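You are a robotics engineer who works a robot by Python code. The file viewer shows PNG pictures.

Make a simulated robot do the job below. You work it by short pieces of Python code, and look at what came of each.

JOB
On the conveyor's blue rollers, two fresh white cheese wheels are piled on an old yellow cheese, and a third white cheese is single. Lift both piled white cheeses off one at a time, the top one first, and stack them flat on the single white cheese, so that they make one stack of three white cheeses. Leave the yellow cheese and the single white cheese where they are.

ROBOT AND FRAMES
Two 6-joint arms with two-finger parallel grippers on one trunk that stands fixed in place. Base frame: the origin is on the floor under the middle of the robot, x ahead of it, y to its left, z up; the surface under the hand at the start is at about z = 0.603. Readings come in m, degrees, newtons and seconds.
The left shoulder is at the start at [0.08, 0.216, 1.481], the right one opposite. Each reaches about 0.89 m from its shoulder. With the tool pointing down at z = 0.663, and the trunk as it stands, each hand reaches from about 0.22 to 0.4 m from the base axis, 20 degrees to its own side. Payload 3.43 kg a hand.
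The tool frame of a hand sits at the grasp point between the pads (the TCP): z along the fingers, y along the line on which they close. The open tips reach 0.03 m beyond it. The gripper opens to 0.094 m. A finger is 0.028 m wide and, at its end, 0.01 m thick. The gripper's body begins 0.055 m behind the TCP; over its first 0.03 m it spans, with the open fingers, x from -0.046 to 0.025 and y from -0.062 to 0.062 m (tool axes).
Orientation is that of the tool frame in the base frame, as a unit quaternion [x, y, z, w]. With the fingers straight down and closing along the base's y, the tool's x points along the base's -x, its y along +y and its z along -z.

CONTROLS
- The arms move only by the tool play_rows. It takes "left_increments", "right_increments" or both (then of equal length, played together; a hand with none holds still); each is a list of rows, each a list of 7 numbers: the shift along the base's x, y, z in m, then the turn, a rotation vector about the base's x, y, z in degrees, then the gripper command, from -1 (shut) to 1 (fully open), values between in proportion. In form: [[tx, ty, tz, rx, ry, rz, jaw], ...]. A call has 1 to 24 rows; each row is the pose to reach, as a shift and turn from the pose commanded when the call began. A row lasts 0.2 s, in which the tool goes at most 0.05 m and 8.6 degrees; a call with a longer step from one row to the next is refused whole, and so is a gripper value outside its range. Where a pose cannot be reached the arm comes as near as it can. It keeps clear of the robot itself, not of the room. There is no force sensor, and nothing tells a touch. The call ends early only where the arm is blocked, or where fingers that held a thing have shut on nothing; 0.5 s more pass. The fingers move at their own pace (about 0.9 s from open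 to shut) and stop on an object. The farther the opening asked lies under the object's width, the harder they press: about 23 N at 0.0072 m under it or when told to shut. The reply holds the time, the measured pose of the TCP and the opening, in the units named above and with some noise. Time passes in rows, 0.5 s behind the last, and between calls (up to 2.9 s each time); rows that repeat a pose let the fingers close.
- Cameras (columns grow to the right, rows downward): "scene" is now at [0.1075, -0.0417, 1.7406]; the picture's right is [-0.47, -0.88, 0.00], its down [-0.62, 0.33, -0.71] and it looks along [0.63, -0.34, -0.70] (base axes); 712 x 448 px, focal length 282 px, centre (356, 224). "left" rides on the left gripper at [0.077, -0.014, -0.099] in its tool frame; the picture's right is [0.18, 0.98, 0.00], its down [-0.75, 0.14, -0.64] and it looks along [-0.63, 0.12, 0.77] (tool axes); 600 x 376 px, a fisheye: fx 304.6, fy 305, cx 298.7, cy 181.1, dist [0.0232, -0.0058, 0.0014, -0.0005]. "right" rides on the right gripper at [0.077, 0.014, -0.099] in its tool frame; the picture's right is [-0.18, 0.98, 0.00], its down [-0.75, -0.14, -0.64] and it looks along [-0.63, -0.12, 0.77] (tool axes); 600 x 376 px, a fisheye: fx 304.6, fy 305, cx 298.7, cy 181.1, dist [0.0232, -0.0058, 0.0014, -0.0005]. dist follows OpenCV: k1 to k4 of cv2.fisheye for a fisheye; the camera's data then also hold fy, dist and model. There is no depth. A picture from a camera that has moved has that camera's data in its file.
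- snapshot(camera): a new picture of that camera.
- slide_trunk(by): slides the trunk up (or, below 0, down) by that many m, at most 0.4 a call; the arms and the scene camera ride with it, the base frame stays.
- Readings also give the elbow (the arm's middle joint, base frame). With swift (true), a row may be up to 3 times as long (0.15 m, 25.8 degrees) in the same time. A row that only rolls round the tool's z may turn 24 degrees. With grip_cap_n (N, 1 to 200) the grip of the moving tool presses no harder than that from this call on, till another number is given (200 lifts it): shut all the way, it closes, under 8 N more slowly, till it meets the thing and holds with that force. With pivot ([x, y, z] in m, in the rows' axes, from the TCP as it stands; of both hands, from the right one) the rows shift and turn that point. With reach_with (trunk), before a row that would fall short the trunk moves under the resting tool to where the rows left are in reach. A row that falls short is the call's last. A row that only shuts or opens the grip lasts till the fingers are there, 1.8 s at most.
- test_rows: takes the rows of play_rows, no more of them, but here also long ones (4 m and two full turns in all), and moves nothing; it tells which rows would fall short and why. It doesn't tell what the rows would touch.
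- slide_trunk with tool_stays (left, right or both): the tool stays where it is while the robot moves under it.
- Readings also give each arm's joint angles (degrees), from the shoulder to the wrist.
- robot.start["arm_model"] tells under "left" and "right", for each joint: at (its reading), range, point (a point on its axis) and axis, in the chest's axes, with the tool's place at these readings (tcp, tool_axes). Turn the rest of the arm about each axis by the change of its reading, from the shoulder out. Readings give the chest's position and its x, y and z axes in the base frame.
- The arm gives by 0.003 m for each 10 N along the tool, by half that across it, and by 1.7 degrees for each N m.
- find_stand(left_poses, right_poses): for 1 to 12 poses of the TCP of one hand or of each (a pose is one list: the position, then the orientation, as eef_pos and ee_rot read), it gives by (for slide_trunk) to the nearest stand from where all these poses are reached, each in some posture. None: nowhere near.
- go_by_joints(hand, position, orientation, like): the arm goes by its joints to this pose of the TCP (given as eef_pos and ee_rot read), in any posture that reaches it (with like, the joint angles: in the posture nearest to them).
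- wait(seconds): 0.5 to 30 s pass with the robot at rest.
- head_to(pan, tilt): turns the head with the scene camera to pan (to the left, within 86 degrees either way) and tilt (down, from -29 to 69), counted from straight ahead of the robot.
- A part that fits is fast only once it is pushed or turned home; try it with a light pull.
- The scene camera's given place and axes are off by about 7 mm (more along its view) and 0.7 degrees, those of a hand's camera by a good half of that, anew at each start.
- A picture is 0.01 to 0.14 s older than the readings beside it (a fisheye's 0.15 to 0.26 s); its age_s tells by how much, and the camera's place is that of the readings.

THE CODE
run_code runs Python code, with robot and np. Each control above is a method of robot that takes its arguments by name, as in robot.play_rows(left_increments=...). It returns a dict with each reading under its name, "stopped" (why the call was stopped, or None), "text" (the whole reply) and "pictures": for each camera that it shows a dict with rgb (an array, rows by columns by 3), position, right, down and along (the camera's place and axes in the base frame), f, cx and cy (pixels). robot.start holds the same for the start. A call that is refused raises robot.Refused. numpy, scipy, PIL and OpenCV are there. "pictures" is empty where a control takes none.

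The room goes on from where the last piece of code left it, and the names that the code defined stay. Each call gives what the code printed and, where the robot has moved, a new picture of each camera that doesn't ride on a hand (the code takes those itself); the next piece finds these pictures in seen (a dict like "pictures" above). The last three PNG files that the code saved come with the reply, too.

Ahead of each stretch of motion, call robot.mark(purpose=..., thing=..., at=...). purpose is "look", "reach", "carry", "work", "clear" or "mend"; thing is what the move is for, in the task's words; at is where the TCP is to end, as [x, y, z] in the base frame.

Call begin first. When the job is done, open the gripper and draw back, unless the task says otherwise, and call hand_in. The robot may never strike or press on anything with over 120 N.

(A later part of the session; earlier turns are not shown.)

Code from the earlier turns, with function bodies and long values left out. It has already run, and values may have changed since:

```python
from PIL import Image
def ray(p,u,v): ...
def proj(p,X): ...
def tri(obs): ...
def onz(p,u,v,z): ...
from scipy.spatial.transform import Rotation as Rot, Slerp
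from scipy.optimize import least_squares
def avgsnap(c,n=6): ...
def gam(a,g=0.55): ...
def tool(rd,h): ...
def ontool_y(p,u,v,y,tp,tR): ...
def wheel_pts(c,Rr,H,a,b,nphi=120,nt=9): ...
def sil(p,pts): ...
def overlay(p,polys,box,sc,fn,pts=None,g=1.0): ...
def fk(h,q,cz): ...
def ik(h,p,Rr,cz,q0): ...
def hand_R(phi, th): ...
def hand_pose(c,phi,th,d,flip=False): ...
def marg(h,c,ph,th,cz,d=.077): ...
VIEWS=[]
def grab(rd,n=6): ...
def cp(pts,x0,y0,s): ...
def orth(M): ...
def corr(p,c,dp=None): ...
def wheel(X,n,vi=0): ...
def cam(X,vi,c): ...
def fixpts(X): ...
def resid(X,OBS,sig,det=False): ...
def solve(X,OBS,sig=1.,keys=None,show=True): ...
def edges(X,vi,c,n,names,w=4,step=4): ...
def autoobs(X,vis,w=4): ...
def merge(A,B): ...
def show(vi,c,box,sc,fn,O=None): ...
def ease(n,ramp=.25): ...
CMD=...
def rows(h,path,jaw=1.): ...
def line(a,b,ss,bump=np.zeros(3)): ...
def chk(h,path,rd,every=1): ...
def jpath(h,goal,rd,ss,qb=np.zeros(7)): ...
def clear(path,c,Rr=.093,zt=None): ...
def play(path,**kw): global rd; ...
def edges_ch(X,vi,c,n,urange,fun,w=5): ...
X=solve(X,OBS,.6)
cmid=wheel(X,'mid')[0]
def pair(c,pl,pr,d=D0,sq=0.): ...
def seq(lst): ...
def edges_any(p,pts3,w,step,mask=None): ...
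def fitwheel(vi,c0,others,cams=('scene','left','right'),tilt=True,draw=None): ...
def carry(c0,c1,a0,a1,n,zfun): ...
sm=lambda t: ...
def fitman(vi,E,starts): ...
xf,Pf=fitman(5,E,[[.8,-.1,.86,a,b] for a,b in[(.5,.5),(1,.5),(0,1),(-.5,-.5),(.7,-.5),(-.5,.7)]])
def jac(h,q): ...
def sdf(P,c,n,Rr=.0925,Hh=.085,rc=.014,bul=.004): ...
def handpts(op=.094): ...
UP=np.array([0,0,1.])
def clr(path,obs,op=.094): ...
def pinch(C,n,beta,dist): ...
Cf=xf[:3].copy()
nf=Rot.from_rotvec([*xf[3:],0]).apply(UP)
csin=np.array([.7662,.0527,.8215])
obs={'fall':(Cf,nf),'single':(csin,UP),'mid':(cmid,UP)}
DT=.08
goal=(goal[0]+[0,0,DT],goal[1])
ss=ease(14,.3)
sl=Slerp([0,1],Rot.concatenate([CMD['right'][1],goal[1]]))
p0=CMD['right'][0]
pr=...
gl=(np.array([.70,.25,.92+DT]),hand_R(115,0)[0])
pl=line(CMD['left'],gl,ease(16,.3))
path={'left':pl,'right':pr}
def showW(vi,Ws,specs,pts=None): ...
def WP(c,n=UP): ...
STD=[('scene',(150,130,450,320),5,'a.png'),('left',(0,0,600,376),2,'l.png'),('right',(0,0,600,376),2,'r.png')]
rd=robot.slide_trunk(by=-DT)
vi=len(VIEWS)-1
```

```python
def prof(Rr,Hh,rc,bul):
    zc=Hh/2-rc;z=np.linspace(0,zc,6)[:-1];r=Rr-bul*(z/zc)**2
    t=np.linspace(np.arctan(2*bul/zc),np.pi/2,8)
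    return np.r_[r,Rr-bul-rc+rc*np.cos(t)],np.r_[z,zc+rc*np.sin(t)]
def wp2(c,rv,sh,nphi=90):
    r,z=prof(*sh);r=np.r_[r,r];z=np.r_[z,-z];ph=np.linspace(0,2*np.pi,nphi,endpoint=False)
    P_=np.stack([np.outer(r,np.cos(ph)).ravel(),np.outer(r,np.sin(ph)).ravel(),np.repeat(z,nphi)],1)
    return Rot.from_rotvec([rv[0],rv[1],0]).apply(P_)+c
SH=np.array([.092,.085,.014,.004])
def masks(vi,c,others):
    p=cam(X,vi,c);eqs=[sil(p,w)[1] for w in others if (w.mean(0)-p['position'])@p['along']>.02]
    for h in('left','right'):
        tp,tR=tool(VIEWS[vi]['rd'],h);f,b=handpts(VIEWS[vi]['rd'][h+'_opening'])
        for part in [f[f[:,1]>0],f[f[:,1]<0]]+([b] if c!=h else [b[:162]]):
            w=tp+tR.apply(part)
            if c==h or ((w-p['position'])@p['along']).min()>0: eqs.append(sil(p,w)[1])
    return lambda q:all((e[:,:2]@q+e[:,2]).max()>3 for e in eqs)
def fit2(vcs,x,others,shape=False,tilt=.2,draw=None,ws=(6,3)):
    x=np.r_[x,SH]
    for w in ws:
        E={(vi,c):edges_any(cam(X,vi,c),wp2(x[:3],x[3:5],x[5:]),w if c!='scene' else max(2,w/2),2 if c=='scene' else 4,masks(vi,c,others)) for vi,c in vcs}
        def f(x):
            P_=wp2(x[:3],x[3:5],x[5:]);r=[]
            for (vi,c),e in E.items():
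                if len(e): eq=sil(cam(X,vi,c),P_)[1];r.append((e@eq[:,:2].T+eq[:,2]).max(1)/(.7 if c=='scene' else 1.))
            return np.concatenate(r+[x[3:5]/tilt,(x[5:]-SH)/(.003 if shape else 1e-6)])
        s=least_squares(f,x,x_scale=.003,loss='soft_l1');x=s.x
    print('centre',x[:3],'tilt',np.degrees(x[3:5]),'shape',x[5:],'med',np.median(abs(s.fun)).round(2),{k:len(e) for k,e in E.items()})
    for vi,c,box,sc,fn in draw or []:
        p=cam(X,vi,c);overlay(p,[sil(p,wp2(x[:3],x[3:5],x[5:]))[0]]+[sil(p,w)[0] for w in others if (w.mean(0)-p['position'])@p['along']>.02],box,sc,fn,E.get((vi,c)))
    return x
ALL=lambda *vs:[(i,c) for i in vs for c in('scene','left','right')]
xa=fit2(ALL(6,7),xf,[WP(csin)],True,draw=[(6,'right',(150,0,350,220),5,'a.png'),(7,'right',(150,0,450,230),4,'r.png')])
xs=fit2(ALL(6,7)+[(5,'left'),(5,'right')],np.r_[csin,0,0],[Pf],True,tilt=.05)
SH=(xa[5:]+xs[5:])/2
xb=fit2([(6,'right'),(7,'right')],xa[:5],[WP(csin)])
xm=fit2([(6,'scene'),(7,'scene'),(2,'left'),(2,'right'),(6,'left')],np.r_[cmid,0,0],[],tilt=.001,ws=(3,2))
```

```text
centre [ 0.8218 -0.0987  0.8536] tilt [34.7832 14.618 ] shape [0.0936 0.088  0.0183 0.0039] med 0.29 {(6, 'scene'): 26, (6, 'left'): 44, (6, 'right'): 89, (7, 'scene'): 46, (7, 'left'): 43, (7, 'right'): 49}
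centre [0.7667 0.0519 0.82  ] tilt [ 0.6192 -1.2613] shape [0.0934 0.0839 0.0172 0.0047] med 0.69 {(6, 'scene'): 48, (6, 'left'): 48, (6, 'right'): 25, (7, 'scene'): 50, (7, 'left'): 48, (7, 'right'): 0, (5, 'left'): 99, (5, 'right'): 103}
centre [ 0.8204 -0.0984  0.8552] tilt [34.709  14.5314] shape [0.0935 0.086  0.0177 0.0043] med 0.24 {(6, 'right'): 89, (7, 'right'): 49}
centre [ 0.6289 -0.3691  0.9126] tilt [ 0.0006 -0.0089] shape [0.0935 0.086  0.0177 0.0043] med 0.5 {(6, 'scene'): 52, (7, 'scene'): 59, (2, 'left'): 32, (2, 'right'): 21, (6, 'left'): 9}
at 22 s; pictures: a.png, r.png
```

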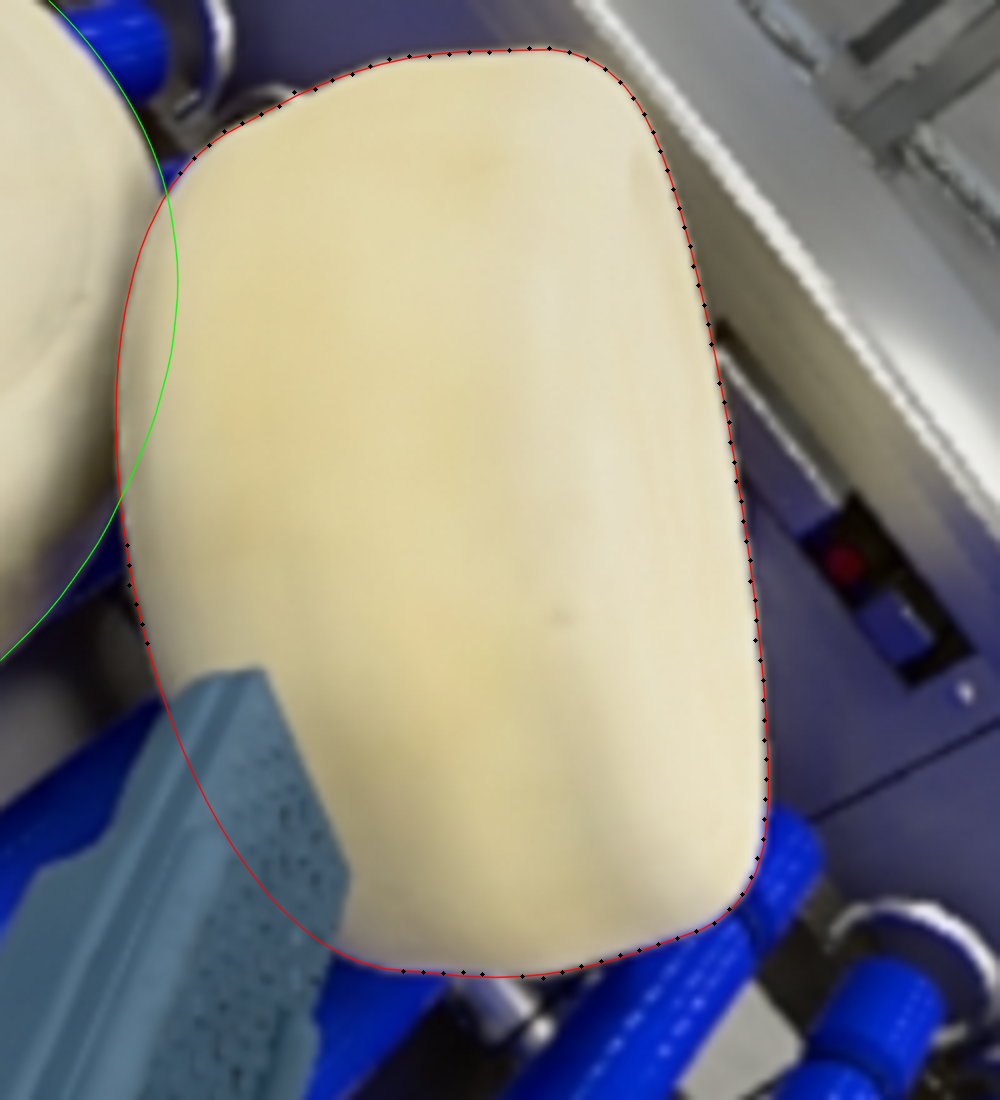

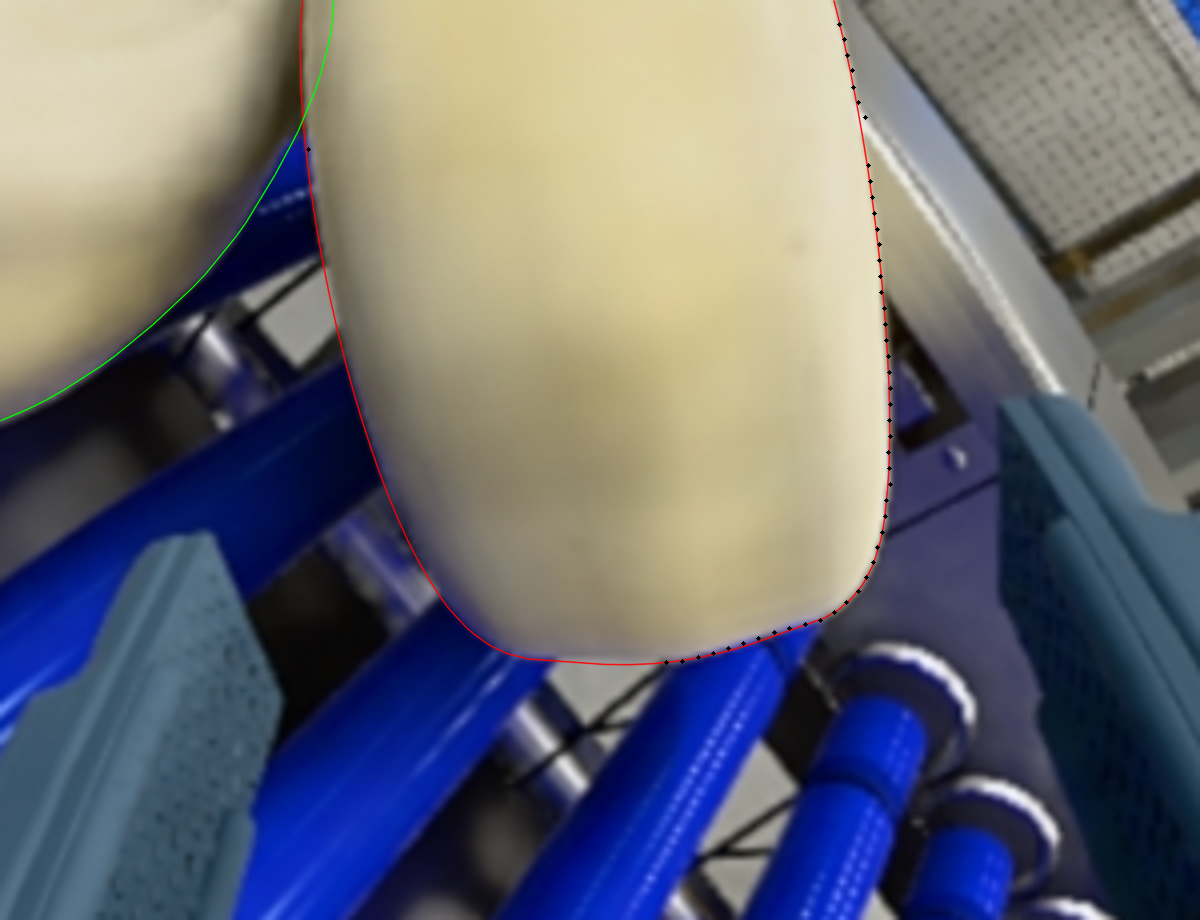

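```python
Cf=(xa[:3]+xb[:3])/2;nf=Rot.from_rotvec([*xb[3:5],0]).apply(UP);csin=np.array([.7667,.052,.821])
SH=np.array([.093,.0855,.0175,.0043])
path={'right':line(CMD['right'],pinch(Cf,nf,28,.103),ease(5,.4))}
play(path)
v=grab(rd);vi=len(VIEWS)-1;print(vi)
xc=fit2(ALL(vi),np.r_[Cf,xb[3:5]],[WP(csin)],draw=[(vi,'left',(180,0,600,240),3,'l.png'),(vi,'right',(100,0,500,300),3,'r.png')])
tp,tR=tool(rd,'right');print(tR.inv().apply(xc[:3]-tp),tR.inv().apply(Rot.from_rotvec([*xc[3:5],0]).apply(UP)))
```

```text
time_s: 23.9
left_eef_pos: [0.7002, 0.2495, 0.919]
left_ee_rot: [0.596, -0.38, 0.596, 0.381]
left_opening: 0.094
left_joint angles: [22.4, 39.7, 0.0, 50.7, 90.1, -87.5, 90.4]
left_elbow: [0.3171, 0.3136, 0.9564]
right_eef_pos: [0.7227, -0.0991, 0.8839]
right_ee_rot: [0.708, 0.377, 0.529, 0.278]
right_opening: 0.094
right_joint angles: [-14.4, 18.0, 0.0, 90.2, -22.8, -37.4, 146.8]
right_elbow: [0.2216, -0.1765, 0.8784]
right joints allow a turn about the tool's z of: [20.0, -320.0]
trunk travel left (down, up): [-0.542, 0.298]
chest position: [0.0002, -0.0005, 1.211]
chest axes: [[1.0, 0.0, -0.0003], [0.0, 1.0, 0.0], [0.0003, 0.0, 1.0]]
head pan, tilt: [-28.3, 44.6]
left err mm [ 0.2 -0.5 -1. ] deg [-0.07  0.04 -0.11]
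right err mm [ 0.3 -0.8 -0. ] deg [ 0.   -0.03  0.43]
8
centre [ 0.8216 -0.0992  0.8552] tilt [34.271  13.7324] shape [0.093  0.0855 0.0175 0.0043] med 0.32 {(8, 'scene'): 44, (8, 'left'): 40, (8, 'right'): 56}
[-0.0001  0.001   0.103 ] [ 0.0046  0.9998 -0.0176]
at 24 s; pictures: scene, l.png, r.png
```

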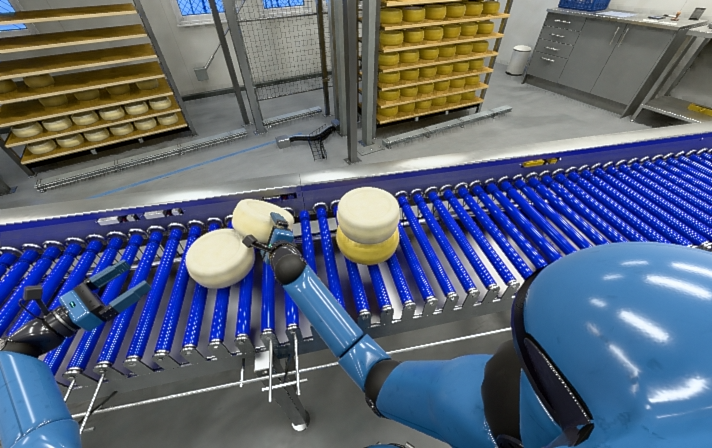

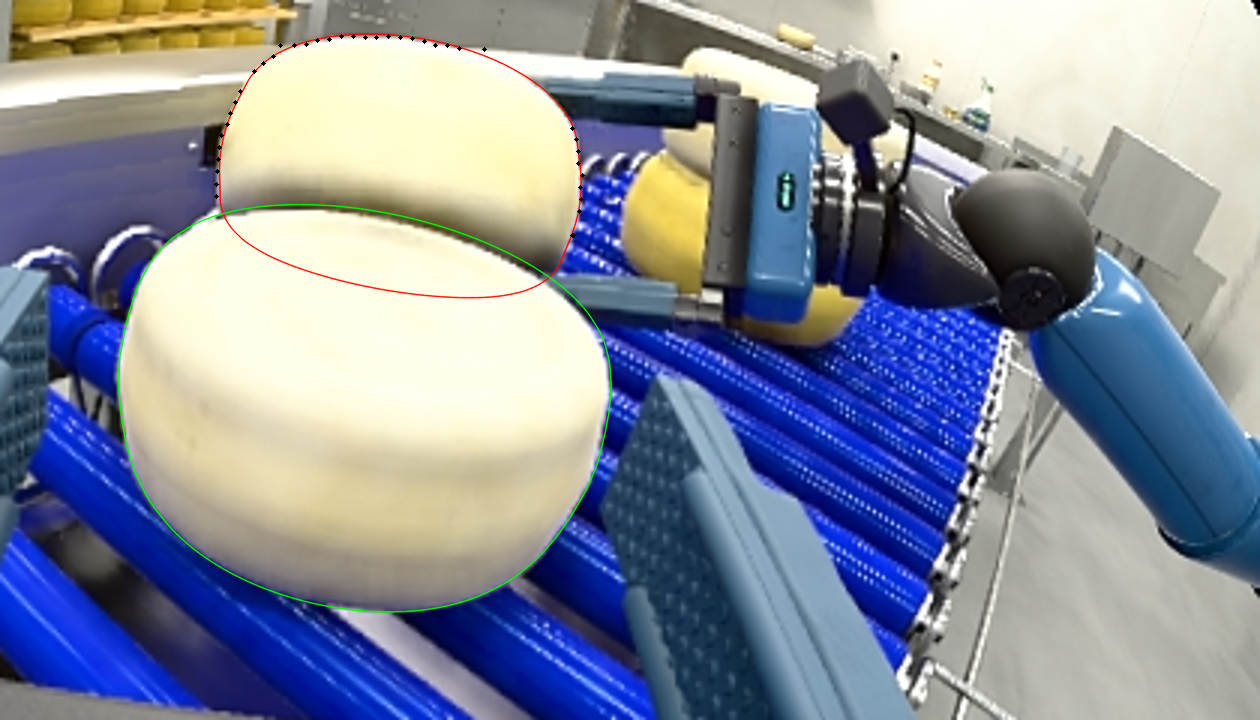

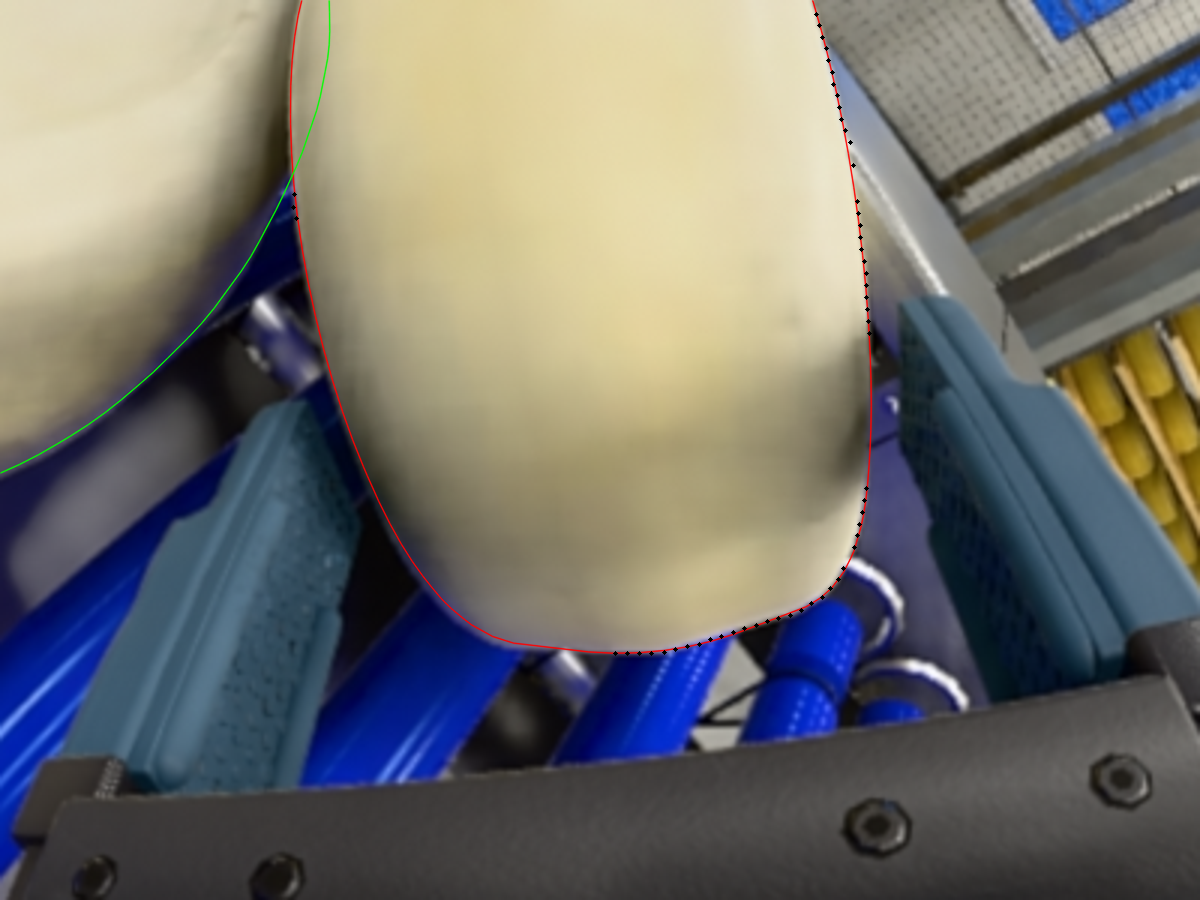

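```python
JAW={'left':1.,'right':1.}
def rowsj(h,path,jaw=None):
    j=np.broadcast_to(JAW[h] if jaw is None else jaw,len(path))
    return [r[:6]+[float(a)] for r,a in zip(rows(h,path),j)]
def test(path): 
    t=robot.test_rows(**{h+'_increments':rowsj(h,path[h]) for h in path})['text'];print(t);return 'every row' in t
def play(path,jaw={},**kw):
    global rd
    R2={h:rowsj(h,path[h],jaw.get(h)) for h in path}
    rd=robot.play_rows(**{h+'_increments':R2[h] for h in path},**kw)
    print(rd['text'])
    if rd['stopped'] is None:
        for h in path: CMD[h]=path[h][-1];JAW[h]=R2[h][-1][6]
    else: print('STOPPED',rd['stopped'])
    for h in CMD:
        p,Rr=tool(rd,h);print(h,'err mm',np.round((p-CMD[h][0])*1000,1),'deg',np.round((Rr*CMD[h][1].inv()).as_rotvec(degrees=True),2))
pr=line(CMD['right'],pinch(Cf,nf,28,.041),ease(7,.35));pr+=[pr[-1]]
path={'right':pr};assert test(path)
play(path,{'right':[1]*7+[-1]})
v=grab(rd);vi=len(VIEWS)-1;print(vi)
xc=fit2(ALL(vi)[:2],np.r_[Cf,xb[3:5]],[WP(csin)],draw=[(vi,'left',(180,0,600,240),3,'l.png'),(vi,'right',(0,0,600,376),2,'r.png')])
tp,tR=tool(rd,'right');print(tR.inv().apply(xc[:3]-tp),tR.inv().apply(Rot.from_rotvec([*xc[3:5],0]).apply(UP)))
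```

```text
every row is in reach
time_s: 26.7
left_eef_pos: [0.7003, 0.2494, 0.919]
left_ee_rot: [0.596, -0.379, 0.597, 0.38]
left_opening: 0.094
left_joint angles: [22.4, 39.7, 0.0, 50.6, 90.1, -87.6, 90.3]
left_elbow: [0.3195, 0.3156, 0.9543]
right_eef_pos: [0.7821, -0.0998, 0.866]
right_ee_rot: [0.709, 0.374, 0.529, 0.278]
right_opening: 0.0894
right_joint angles: [-12.9, 27.4, 0.0, 72.6, -25.7, -29.4, 150.8]
right_elbow: [0.2741, -0.171, 0.9072]
right joints allow a turn about the tool's z of: [20.0, -320.0]
trunk travel left (down, up): [-0.542, 0.298]
chest position: [0.0003, -0.0007, 1.211]
chest axes: [[1.0, -0.0001, -0.0004], [0.0001, 1.0, 0.0002], [0.0004, -0.0002, 1.0]]
head pan, tilt: [-28.3, 44.6]
left err mm [ 0.3 -0.6 -1. ] deg [-0.11 -0.02  0.07]
right err mm [ 0.3 -1.3 -0.2] deg [ 0.21 -0.07  0.14]
9
centre [ 0.8228 -0.0993  0.8539] tilt [33.7967 13.529 ] shape [0.093  0.0855 0.0175 0.0043] med 0.22 {(9, 'scene'): 36, (9, 'left'): 30}
[ 0.0004 -0.0002  0.0425] [ 0.0175  0.9997 -0.0192]
at 27 s; pictures: scene, l.png, r.png
```

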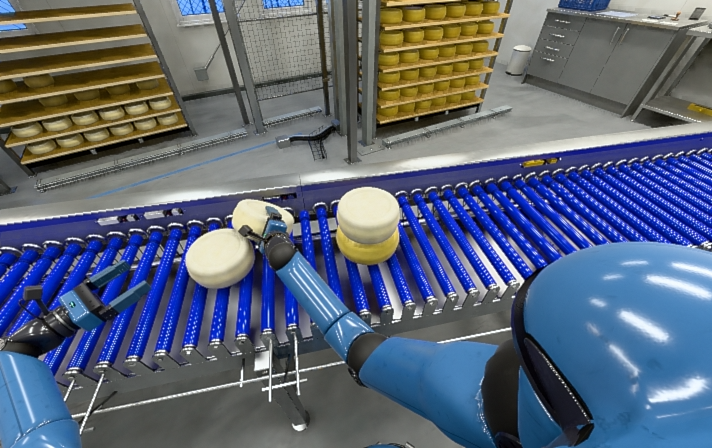

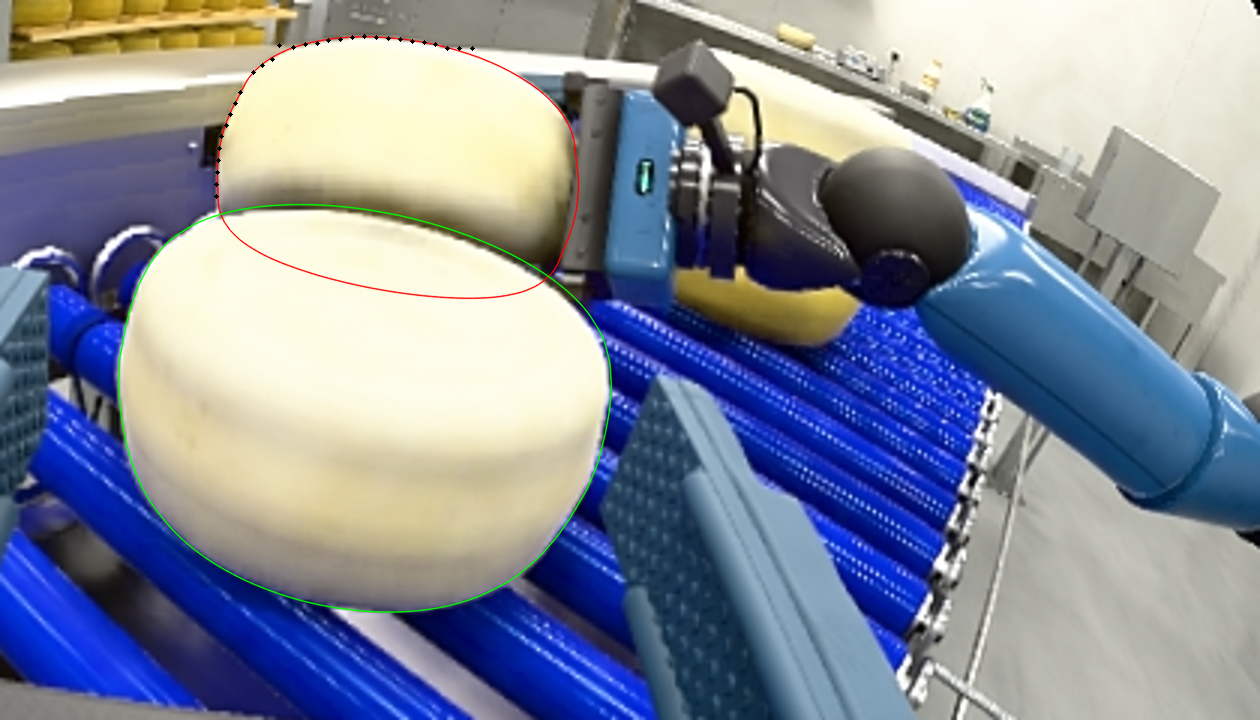

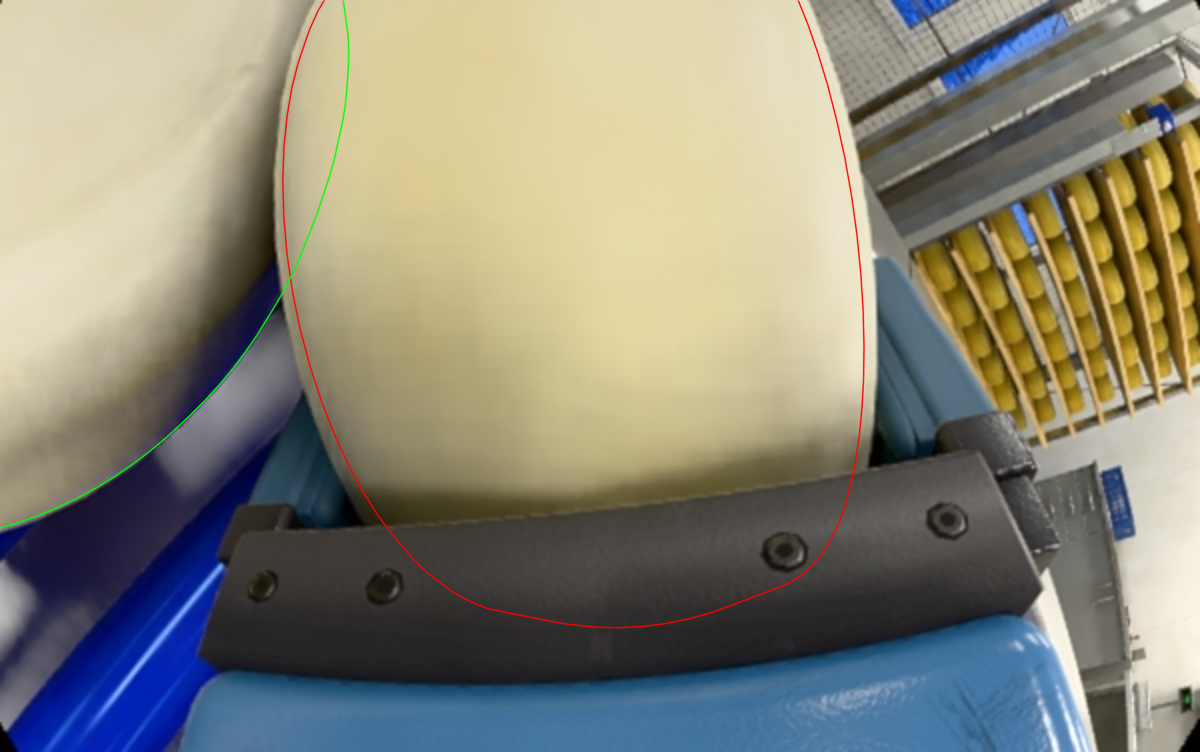

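```python
SH=np.array([.0932,.0885,.018,.004]);H=.0885;csin=np.array([.7667,.052,.820])
def sideR(head,dip):
    hh,d=np.radians(head),np.radians(dip)
    z=np.array([np.cos(hh)*np.cos(d),np.sin(hh)*np.cos(d),-np.sin(d)]);x=np.array([-np.sin(hh),np.cos(hh),0])
    return Rot.from_matrix(np.stack([x,np.cross(z,x),z],1))
OFF=np.array([0,0,.042]);Rg=CMD['right'][1];Cg=CMD['right'][0]+Rg.apply(OFF)
slv=Slerp([0,1],Rot.concatenate([Rg,sideR(-6,6)]));C1=Cg+[-.025,.0,.13]
def lift(s): 
    R_=slv(np.clip((s-.1)/.9,0,1));return (Cg+(C1-Cg)*np.array([s**1.5,s,s])-R_.apply(OFF),R_)
for s in np.linspace(0,1,6):
    p,R_=lift(s);sag=min(.02,s*.13);c=p+R_.apply(OFF)-[0,0,sag];w=WP(c,R_.apply([0,1,0]));f,b=handpts(.089)
    print(round(s,1),'wheel-single',round(1000*sdf(w,csin,UP,.093,H,.018).min()),'hand',round(1000*sdf(p-[0,0,sag]+R_.apply(np.vstack([f,b])),csin,UP,.093,H,.018).min()),'rail',round(1000*(-(w[:,:2]-[.894,-.25])@[.96,-.28]).min()))
path={'right':[lift(s) for s in .45*ease(7,.35)]};chk('right',path['right']+[lift(1)],rd,3);assert test(path)
robot.mark(purpose='mend',thing='fallen top white cheese',at=[.72,.06,.945])
play(path)
v=grab(rd);vi=len(VIEWS)-1;print(vi)
def rv_of(n):
    ax=np.cross(UP,n);s=np.linalg.norm(ax);return (ax/max(s,1e-9)*np.arctan2(s,n[2]))[:2]
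def held(vi,x0=None,boxl=(130,0,550,240)):
    tp,tR=tool(VIEWS[vi]['rd'],'right')
    if x0 is None: x0=np.r_[tp+tR.apply(OFF),rv_of(tR.apply([0,1,0]))]
    xc=fit2(ALL(vi),x0,[wp2(csin,[0,0],SH)],draw=[(vi,'scene',(150,130,350,310),5,'a.png'),(vi,'left',boxl,3,'l.png'),(vi,'right',(0,0,600,376),2,'r.png')],ws=(10,4,3))
    print('in tool',tR.inv().apply(xc[:3]-tp),tR.inv().apply(Rot.from_rotvec([*xc[3:5],0]).apply(UP)));return xc
xc=held(9);xc=held(vi)
```

```text
0.0 wheel-single 2 hand 13 rail 19
0.2 wheel-single 2 hand 15 rail 21
0.4 wheel-single 14 hand 23 rail 25
0.6 wheel-single 28 hand 33 rail 30
0.8 wheel-single 42 hand 50 rail 36
1.0 wheel-single 58 hand 70 rail 43
right 0 [ 0.782 -0.098  0.869] [-13.  27.  73. -26. -30. 151.] e0 step 0.003 0.0 elb [ 0.27 -0.17  0.91] wr [ 0.59 -0.1   0.93]
right 3 [ 0.778 -0.097  0.901] [-14.  27.  78. -28. -34. 145.] e0 step 0.012 3.9 elb [ 0.27 -0.17  0.91] wr [ 0.58 -0.09  0.95]
right 6 [ 0.774 -0.096  0.922] [-15.  27.  81. -31. -36. 141.] e0 step 0.003 0.8 elb [ 0.27 -0.16  0.9 ] wr [ 0.57 -0.09  0.97]
right 7 [ 0.755 -0.094  0.989] [-17.  26.  90. -37. -39. 123.] e0 step 0.069 21.5 elb [ 0.26 -0.16  0.9 ] wr [ 0.55 -0.07  1.01]
every row is in reach
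time_s: 29.9
left_eef_pos: [0.7017, 0.2504, 0.9178]
left_ee_rot: [0.596, -0.38, 0.595, 0.382]
left_opening: 0.094
left_joint angles: [22.4, 39.7, 0.0, 50.7, 90.1, -87.6, 90.3]
left_elbow: [0.3218, 0.3121, 0.9535]
right_eef_pos: [0.7718, -0.0955, 0.9227]
right_ee_rot: [0.657, 0.43, 0.5, 0.364]
right_opening: 0.0938
right_joint angles: [-14.8, 26.6, 0.0, 82.4, -29.7, -36.8, 139.5]
right_elbow: [0.2706, -0.1667, 0.9032]
right joints allow a turn about the tool's z of: [30.0, -310.0]
trunk travel left (down, up): [-0.542, 0.298]
chest position: [0.004, -0.0003, 1.2102]
chest axes: [[1.0, 0.0, -0.0035], [0.0, 1.0, 0.0004], [0.0035, -0.0004, 1.0]]
head pan, tilt: [-28.3, 44.6]
left err mm [ 1.7  0.4 -2.2] deg [-0.09  0.16 -0.22]
right err mm [-1.8  0.8  0.7] deg [0.14 0.6  0.33]
10
centre [ 0.8218 -0.0989  0.8538] tilt [33.3558 14.7291] shape [0.0932 0.0885 0.018  0.004 ] med 0.28 {(9, 'scene'): 34, (9, 'left'): 31, (9, 'right'): 30}
in tool [ 0.0004 -0.0008  0.0415] [ 0.0263  0.9997 -0.0004]
centre [ 0.7972 -0.1109  0.9087] tilt [22.1065 12.083 ] shape [0.0932 0.0885 0.018  0.004 ] med 0.5 {(10, 'scene'): 22, (10, 'left'): 6, (10, 'right'): 7}
in tool [-0.0159 -0.002   0.0287] [-0.0094  0.9999  0.0043]
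at 30 s; pictures: scene, a.png, l.png, r.png
```

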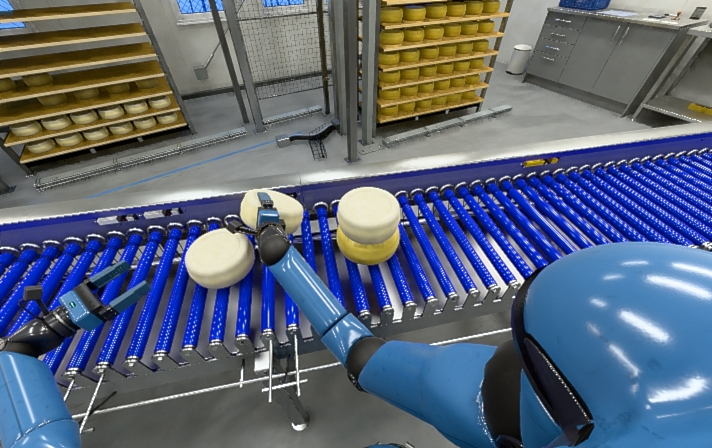

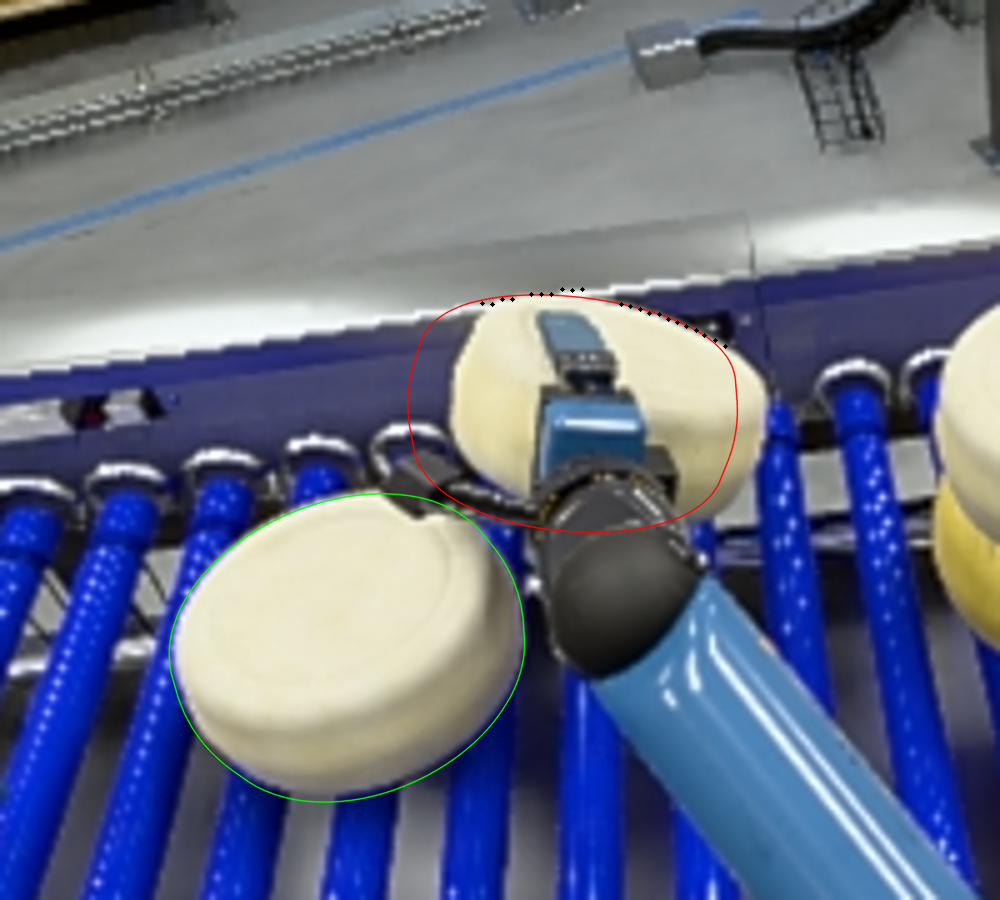

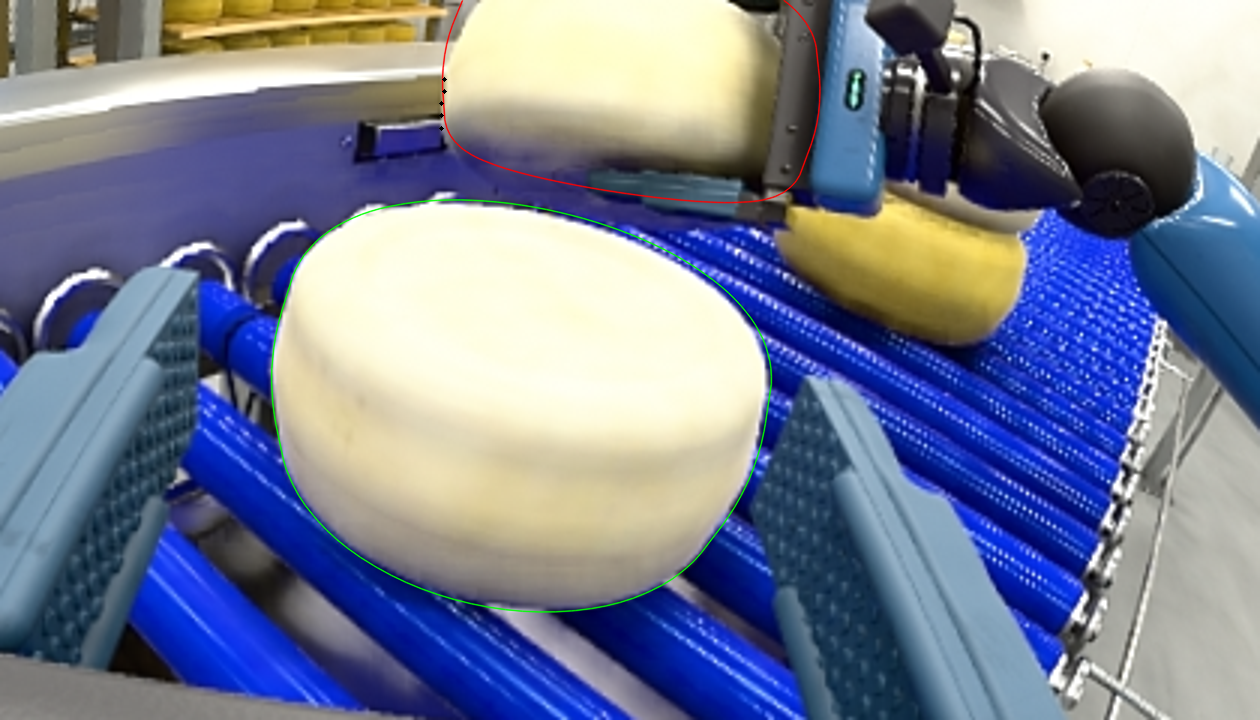

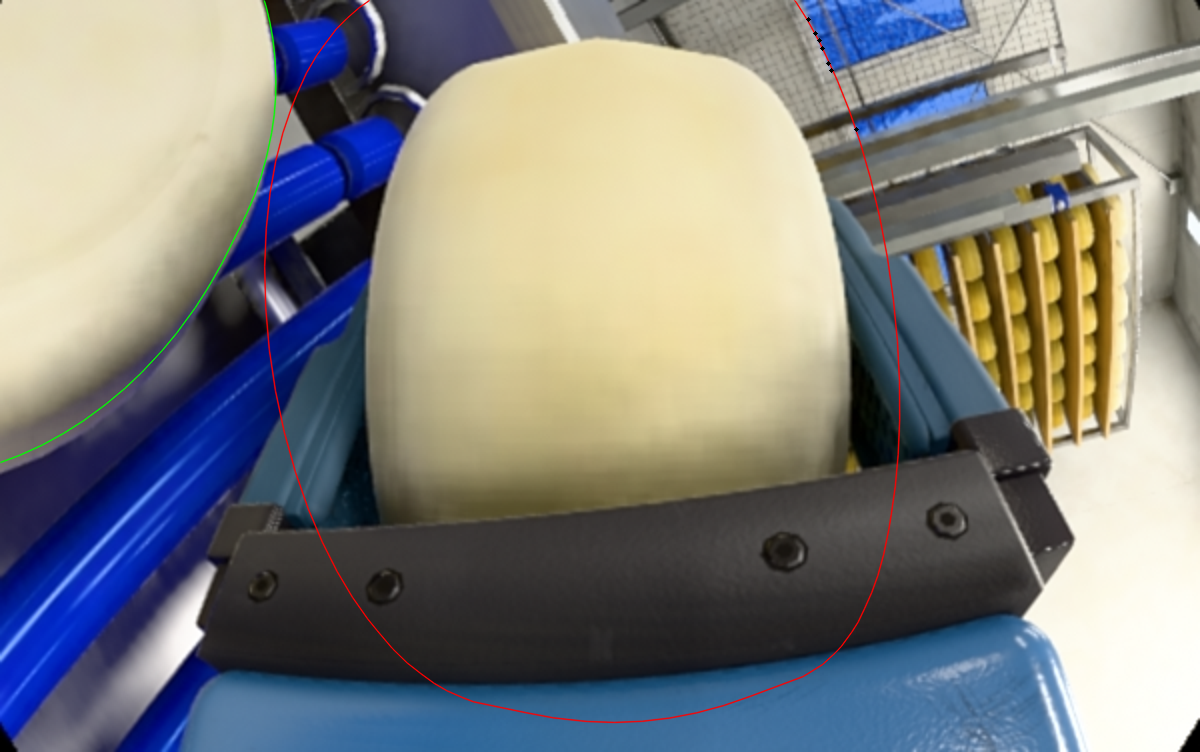

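```python
def fitman(vi,E,starts):
    P3=lambda x:wp2(x[:3],x[3:5],SH)
    def f(x):
        r=[]
        for c in E:
            eq=sil(cam(X,vi,c),P3(x))[1];r.append((E[c]@eq[:,:2].T+eq[:,2]).max(1)/(.7 if c=='scene' else 2))
        return np.concatenate(r)
    res=sorted([least_squares(f,np.array(x,float),x_scale=[.01,.01,.01,.1,.1],loss='soft_l1') for x in starts],key=lambda s:s.cost)
    for s in res: print(round(s.cost,1),s.x[:3],np.degrees(s.x[3:]))
    return res[0].x
E={'right':cp([(375,510),(365,360),(380,210),(425,105),(470,65),(595,38),(730,58),(790,115),(830,200),(850,350),(845,465)],0,0,2),
'scene':cp([(451,410),(462,345),(500,305),(560,298),(680,320),(755,375),(767,420),(745,495),(715,519),(470,462),(520,495)],150,130,5),
'left':cp([(443,100),(470,10),(460,150),(730,5)],130,0,3)}
x0=fitman(10,E,[[.81,-.13,.89,.45,.25],[.81,-.13,.88,.6,.1]])
xc=held(10,x0);w=wp2(xc[:3],xc[3:5],SH);print('lowest',w[w[:,2].argmin()],'rail',(-(w[:,:2]-[.894,-.25])@[.96,-.28]).min(),w[np.argmax(w[:,:2]@[.96,-.28])])
r1=robot.snapshot(camera='right');print(r1['text'],{k:v for k,v in r1.items() if k not in('pictures','text')})
Image.fromarray(np.hstack([r1['pictures']['right']['rgb'],VIEWS[10]['right']['rgb']])).save('r.png')
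```

```text
5.7 [ 0.8048 -0.1333  0.8917] [31.6518 10.9252]
5.7 [ 0.8048 -0.1333  0.8917] [31.6518 10.9252]
centre [ 0.8053 -0.1339  0.8913] tilt [31.4752 10.4777] shape [0.0932 0.0885 0.018  0.004 ] med 0.37 {(10, 'scene'): 48, (10, 'left'): 10, (10, 'right'): 77}
in tool [-0.0422 -0.0078  0.0418] [-0.1722  0.985  -0.0032]
lowest [ 0.8189 -0.1764  0.8124] rail 0.023786842695562343 [ 0.895  -0.1617  0.8932]
taken {'stopped': None, 'taken': ''}
at 30 s; pictures: a.png, l.png, r.png
```

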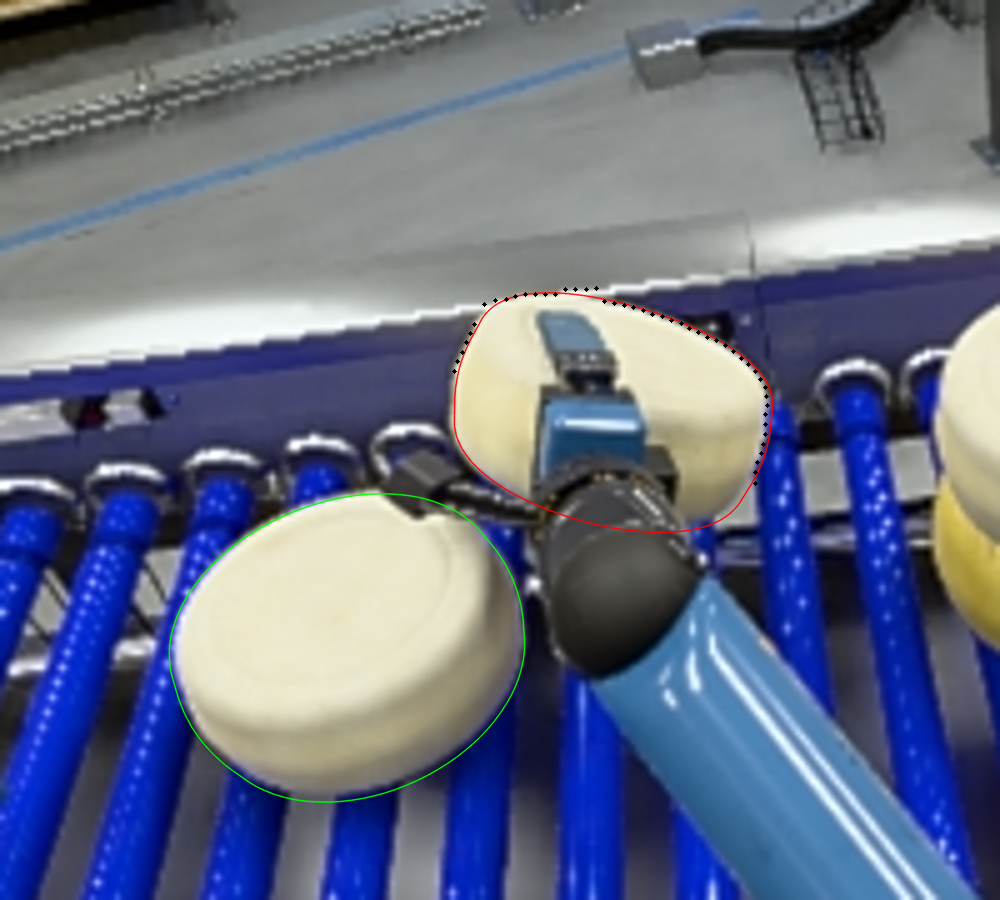

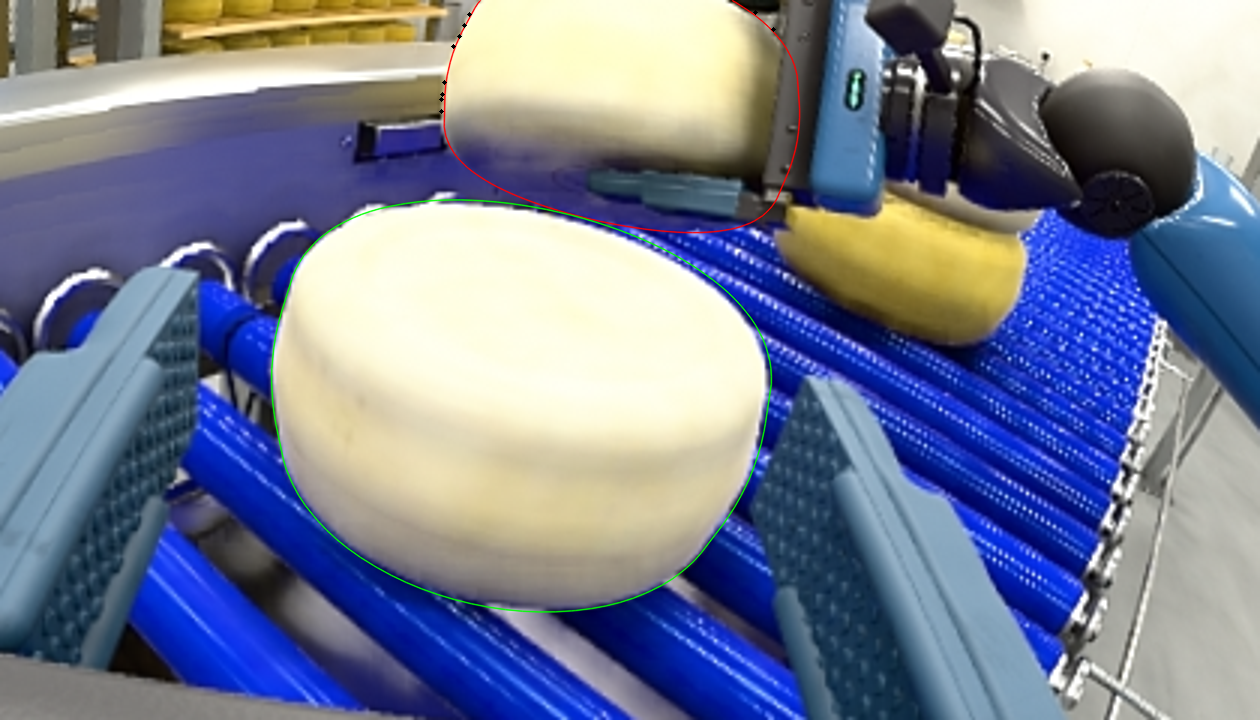

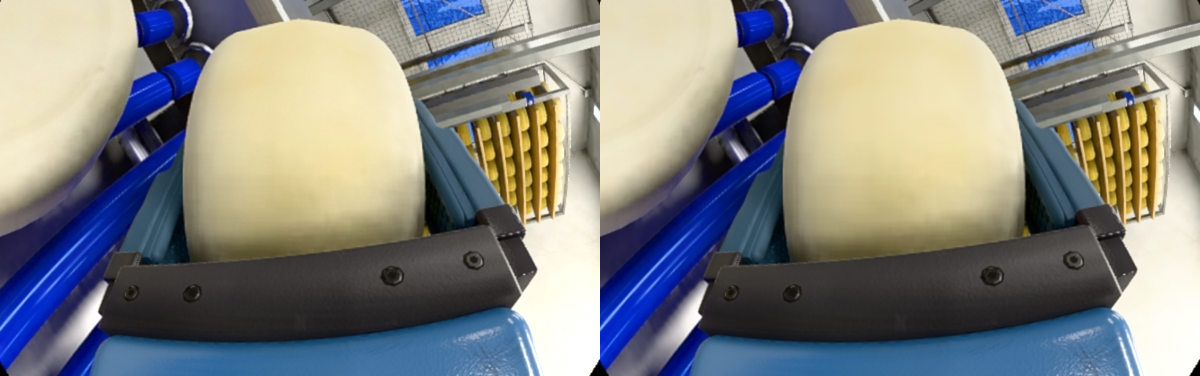

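```python
tp,tR=tool(rd,'right');ct=tR.inv().apply(xc[:3]-tp);nt=tR.inv().apply(Rot.from_rotvec([*xc[3:5],0]).apply(UP))
def HR(head,dip,roll): return sideR(head,dip)*Rot.from_euler('z',roll,degrees=True)   # roll>0: right side down
print('now',CMD['right'][1].as_matrix().T, 'check',HR(0,13,21).as_matrix().T)
Ra=CMD['right'][1];Ca=CMD['right'][0]+Ra.apply(ct)
Rb=HR(4,2,-3);Cb=np.array([.795,-.115,.955]);print('tilt after',np.degrees(np.arccos(Rb.apply(nt)[2])))
sl=Slerp([0,1],Rot.concatenate([Ra,Rb]));N=15;tt=np.arange(1,N+1)/N
pr=[]
for t_ in tt:
    R_=sl(sm(t_/.8));s=sm((t_-.15)/.85);c=Ca+(Cb-Ca)*np.array([s,s*s,s]);pr.append((c-R_.apply(ct),R_))
def clrheld(pr,every=2):
    f,b=handpts(.094);fl=CMD['left'][0]+CMD['left'][1].apply(np.vstack([f,b]))
    for p,R_ in pr[::every]+pr[-1:]:
        n=R_.apply(nt);w=wp2(p+R_.apply(ct),rv_of(n),SH);hp=p+R_.apply(np.vstack([f,b]))
        print('tilt %.0f'%np.degrees(np.arccos(n[2])),'wheel-single',round(1000*sdf(w,csin,UP,.093,H,.018).min()),'hand-single',round(1000*sdf(hp,csin,UP,.093,H,.018).min()),'hand-left',round(1000*np.linalg.norm(hp[:,None]-fl[None],axis=2).min()),'low %.3f'%w[:,2].min())
clrheld(pr);path={'right':pr};chk('right',pr,rd,4);assert test(path)
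play(path)
v=grab(rd);vi=len(VIEWS)-1;print(vi)
def guess():
    tp,tR=tool(rd,'right');return np.r_[tp+tR.apply(ct),rv_of(tR.apply(nt))]
xc=held(vi,guess())
```

```text
now [[ 0.1311  0.93    0.3434]
 [ 0.1895 -0.3635  0.9121]
 [ 0.9731 -0.0545 -0.2239]] check [[ 0.0806  0.9336  0.3492]
 [ 0.21   -0.3584  0.9097]
 [ 0.9744 -0.     -0.225 ]]
tilt after 7.151322768244607
tilt 32 wheel-single 40 hand-single 30 hand-left 179 low 0.813
tilt 29 wheel-single 36 hand-single 30 hand-left 179 low 0.816
tilt 23 wheel-single 35 hand-single 34 hand-left 181 low 0.829
tilt 17 wheel-single 37 hand-single 39 hand-left 183 low 0.847
tilt 11 wheel-single 42 hand-single 44 hand-left 184 low 0.868
tilt 8 wheel-single 48 hand-single 48 hand-left 183 low 0.887
tilt 7 wheel-single 55 hand-single 51 hand-left 178 low 0.898
tilt 7 wheel-single 59 hand-single 52 hand-left 175 low 0.902
tilt 7 wheel-single 59 hand-single 52 hand-left 175 low 0.902
right 0 [ 0.773 -0.096  0.922] [-15.  27.  81. -31. -35. 140.] e0 step 0.001 0.5 elb [ 0.27 -0.17  0.9 ] wr [ 0.57 -0.09  0.97]
right 4 [ 0.768 -0.094  0.921] [-14.  25.  82. -33. -29. 133.] e0 step 0.003 3.2 elb [ 0.26 -0.17  0.9 ] wr [ 0.56 -0.09  0.95]
right 8 [ 0.758 -0.089  0.937] [-14.  22.  85. -29. -24. 119.] e0 step 0.006 2.9 elb [ 0.25 -0.17  0.89] wr [ 0.55 -0.1   0.95]
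right 12 [ 0.751 -0.078  0.958] [-15.  22.  88. -26. -25. 112.] e0 step 0.005 0.0 elb [ 0.25 -0.17  0.89] wr [ 0.55 -0.09  0.96]
right 14 [ 0.751 -0.075  0.962] [-15.  22.  89. -26. -26. 112.] e0 step 0.001 0.0 elb [ 0.25 -0.17  0.89] wr [ 0.55 -0.09  0.97]
every row is in reach
time_s: 33.7
left_eef_pos: [0.7019, 0.2505, 0.9175]
left_ee_rot: [0.596, -0.38, 0.596, 0.381]
left_opening: 0.094
left_joint angles: [22.4, 39.7, 0.0, 50.6, 90.1, -87.6, 90.3]
left_elbow: [0.3218, 0.3121, 0.9535]
right_eef_pos: [0.7494, -0.0751, 0.9611]
right_ee_rot: [0.481, 0.543, 0.492, 0.482]
right_opening: 0.0938
right_joint angles: [-15.2, 22.2, 0.0, 89.9, -25.1, -27.1, 110.2]
right_elbow: [0.2426, -0.1699, 0.8886]
right joints allow a turn about the tool's z of: [60.0, -280.0]
trunk travel left (down, up): [-0.542, 0.298]
chest position: [0.0042, -0.0002, 1.2102]
chest axes: [[1.0, 0.0, -0.0036], [0.0, 1.0, 0.0004], [0.0036, -0.0004, 1.0]]
head pan, tilt: [-28.3, 44.6]
left err mm [ 1.9  0.5 -2.5] deg [-0.07  0.04 -0.11]
right err mm [-1.2  0.4 -0.9] deg [0.05 0.97 0.05]
11
centre [ 0.7964 -0.1058  0.9515] tilt [2.8223 8.5918] shape [0.0932 0.0885 0.018  0.004 ] med 0.38 {(11, 'scene'): 65, (11, 'left'): 11, (11, 'right'): 69}
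in tool [-0.0335 -0.0089  0.0451] [-0.1093  0.9895  0.0942]
at 34 s; pictures: scene, a.png, l.png, r.png
```

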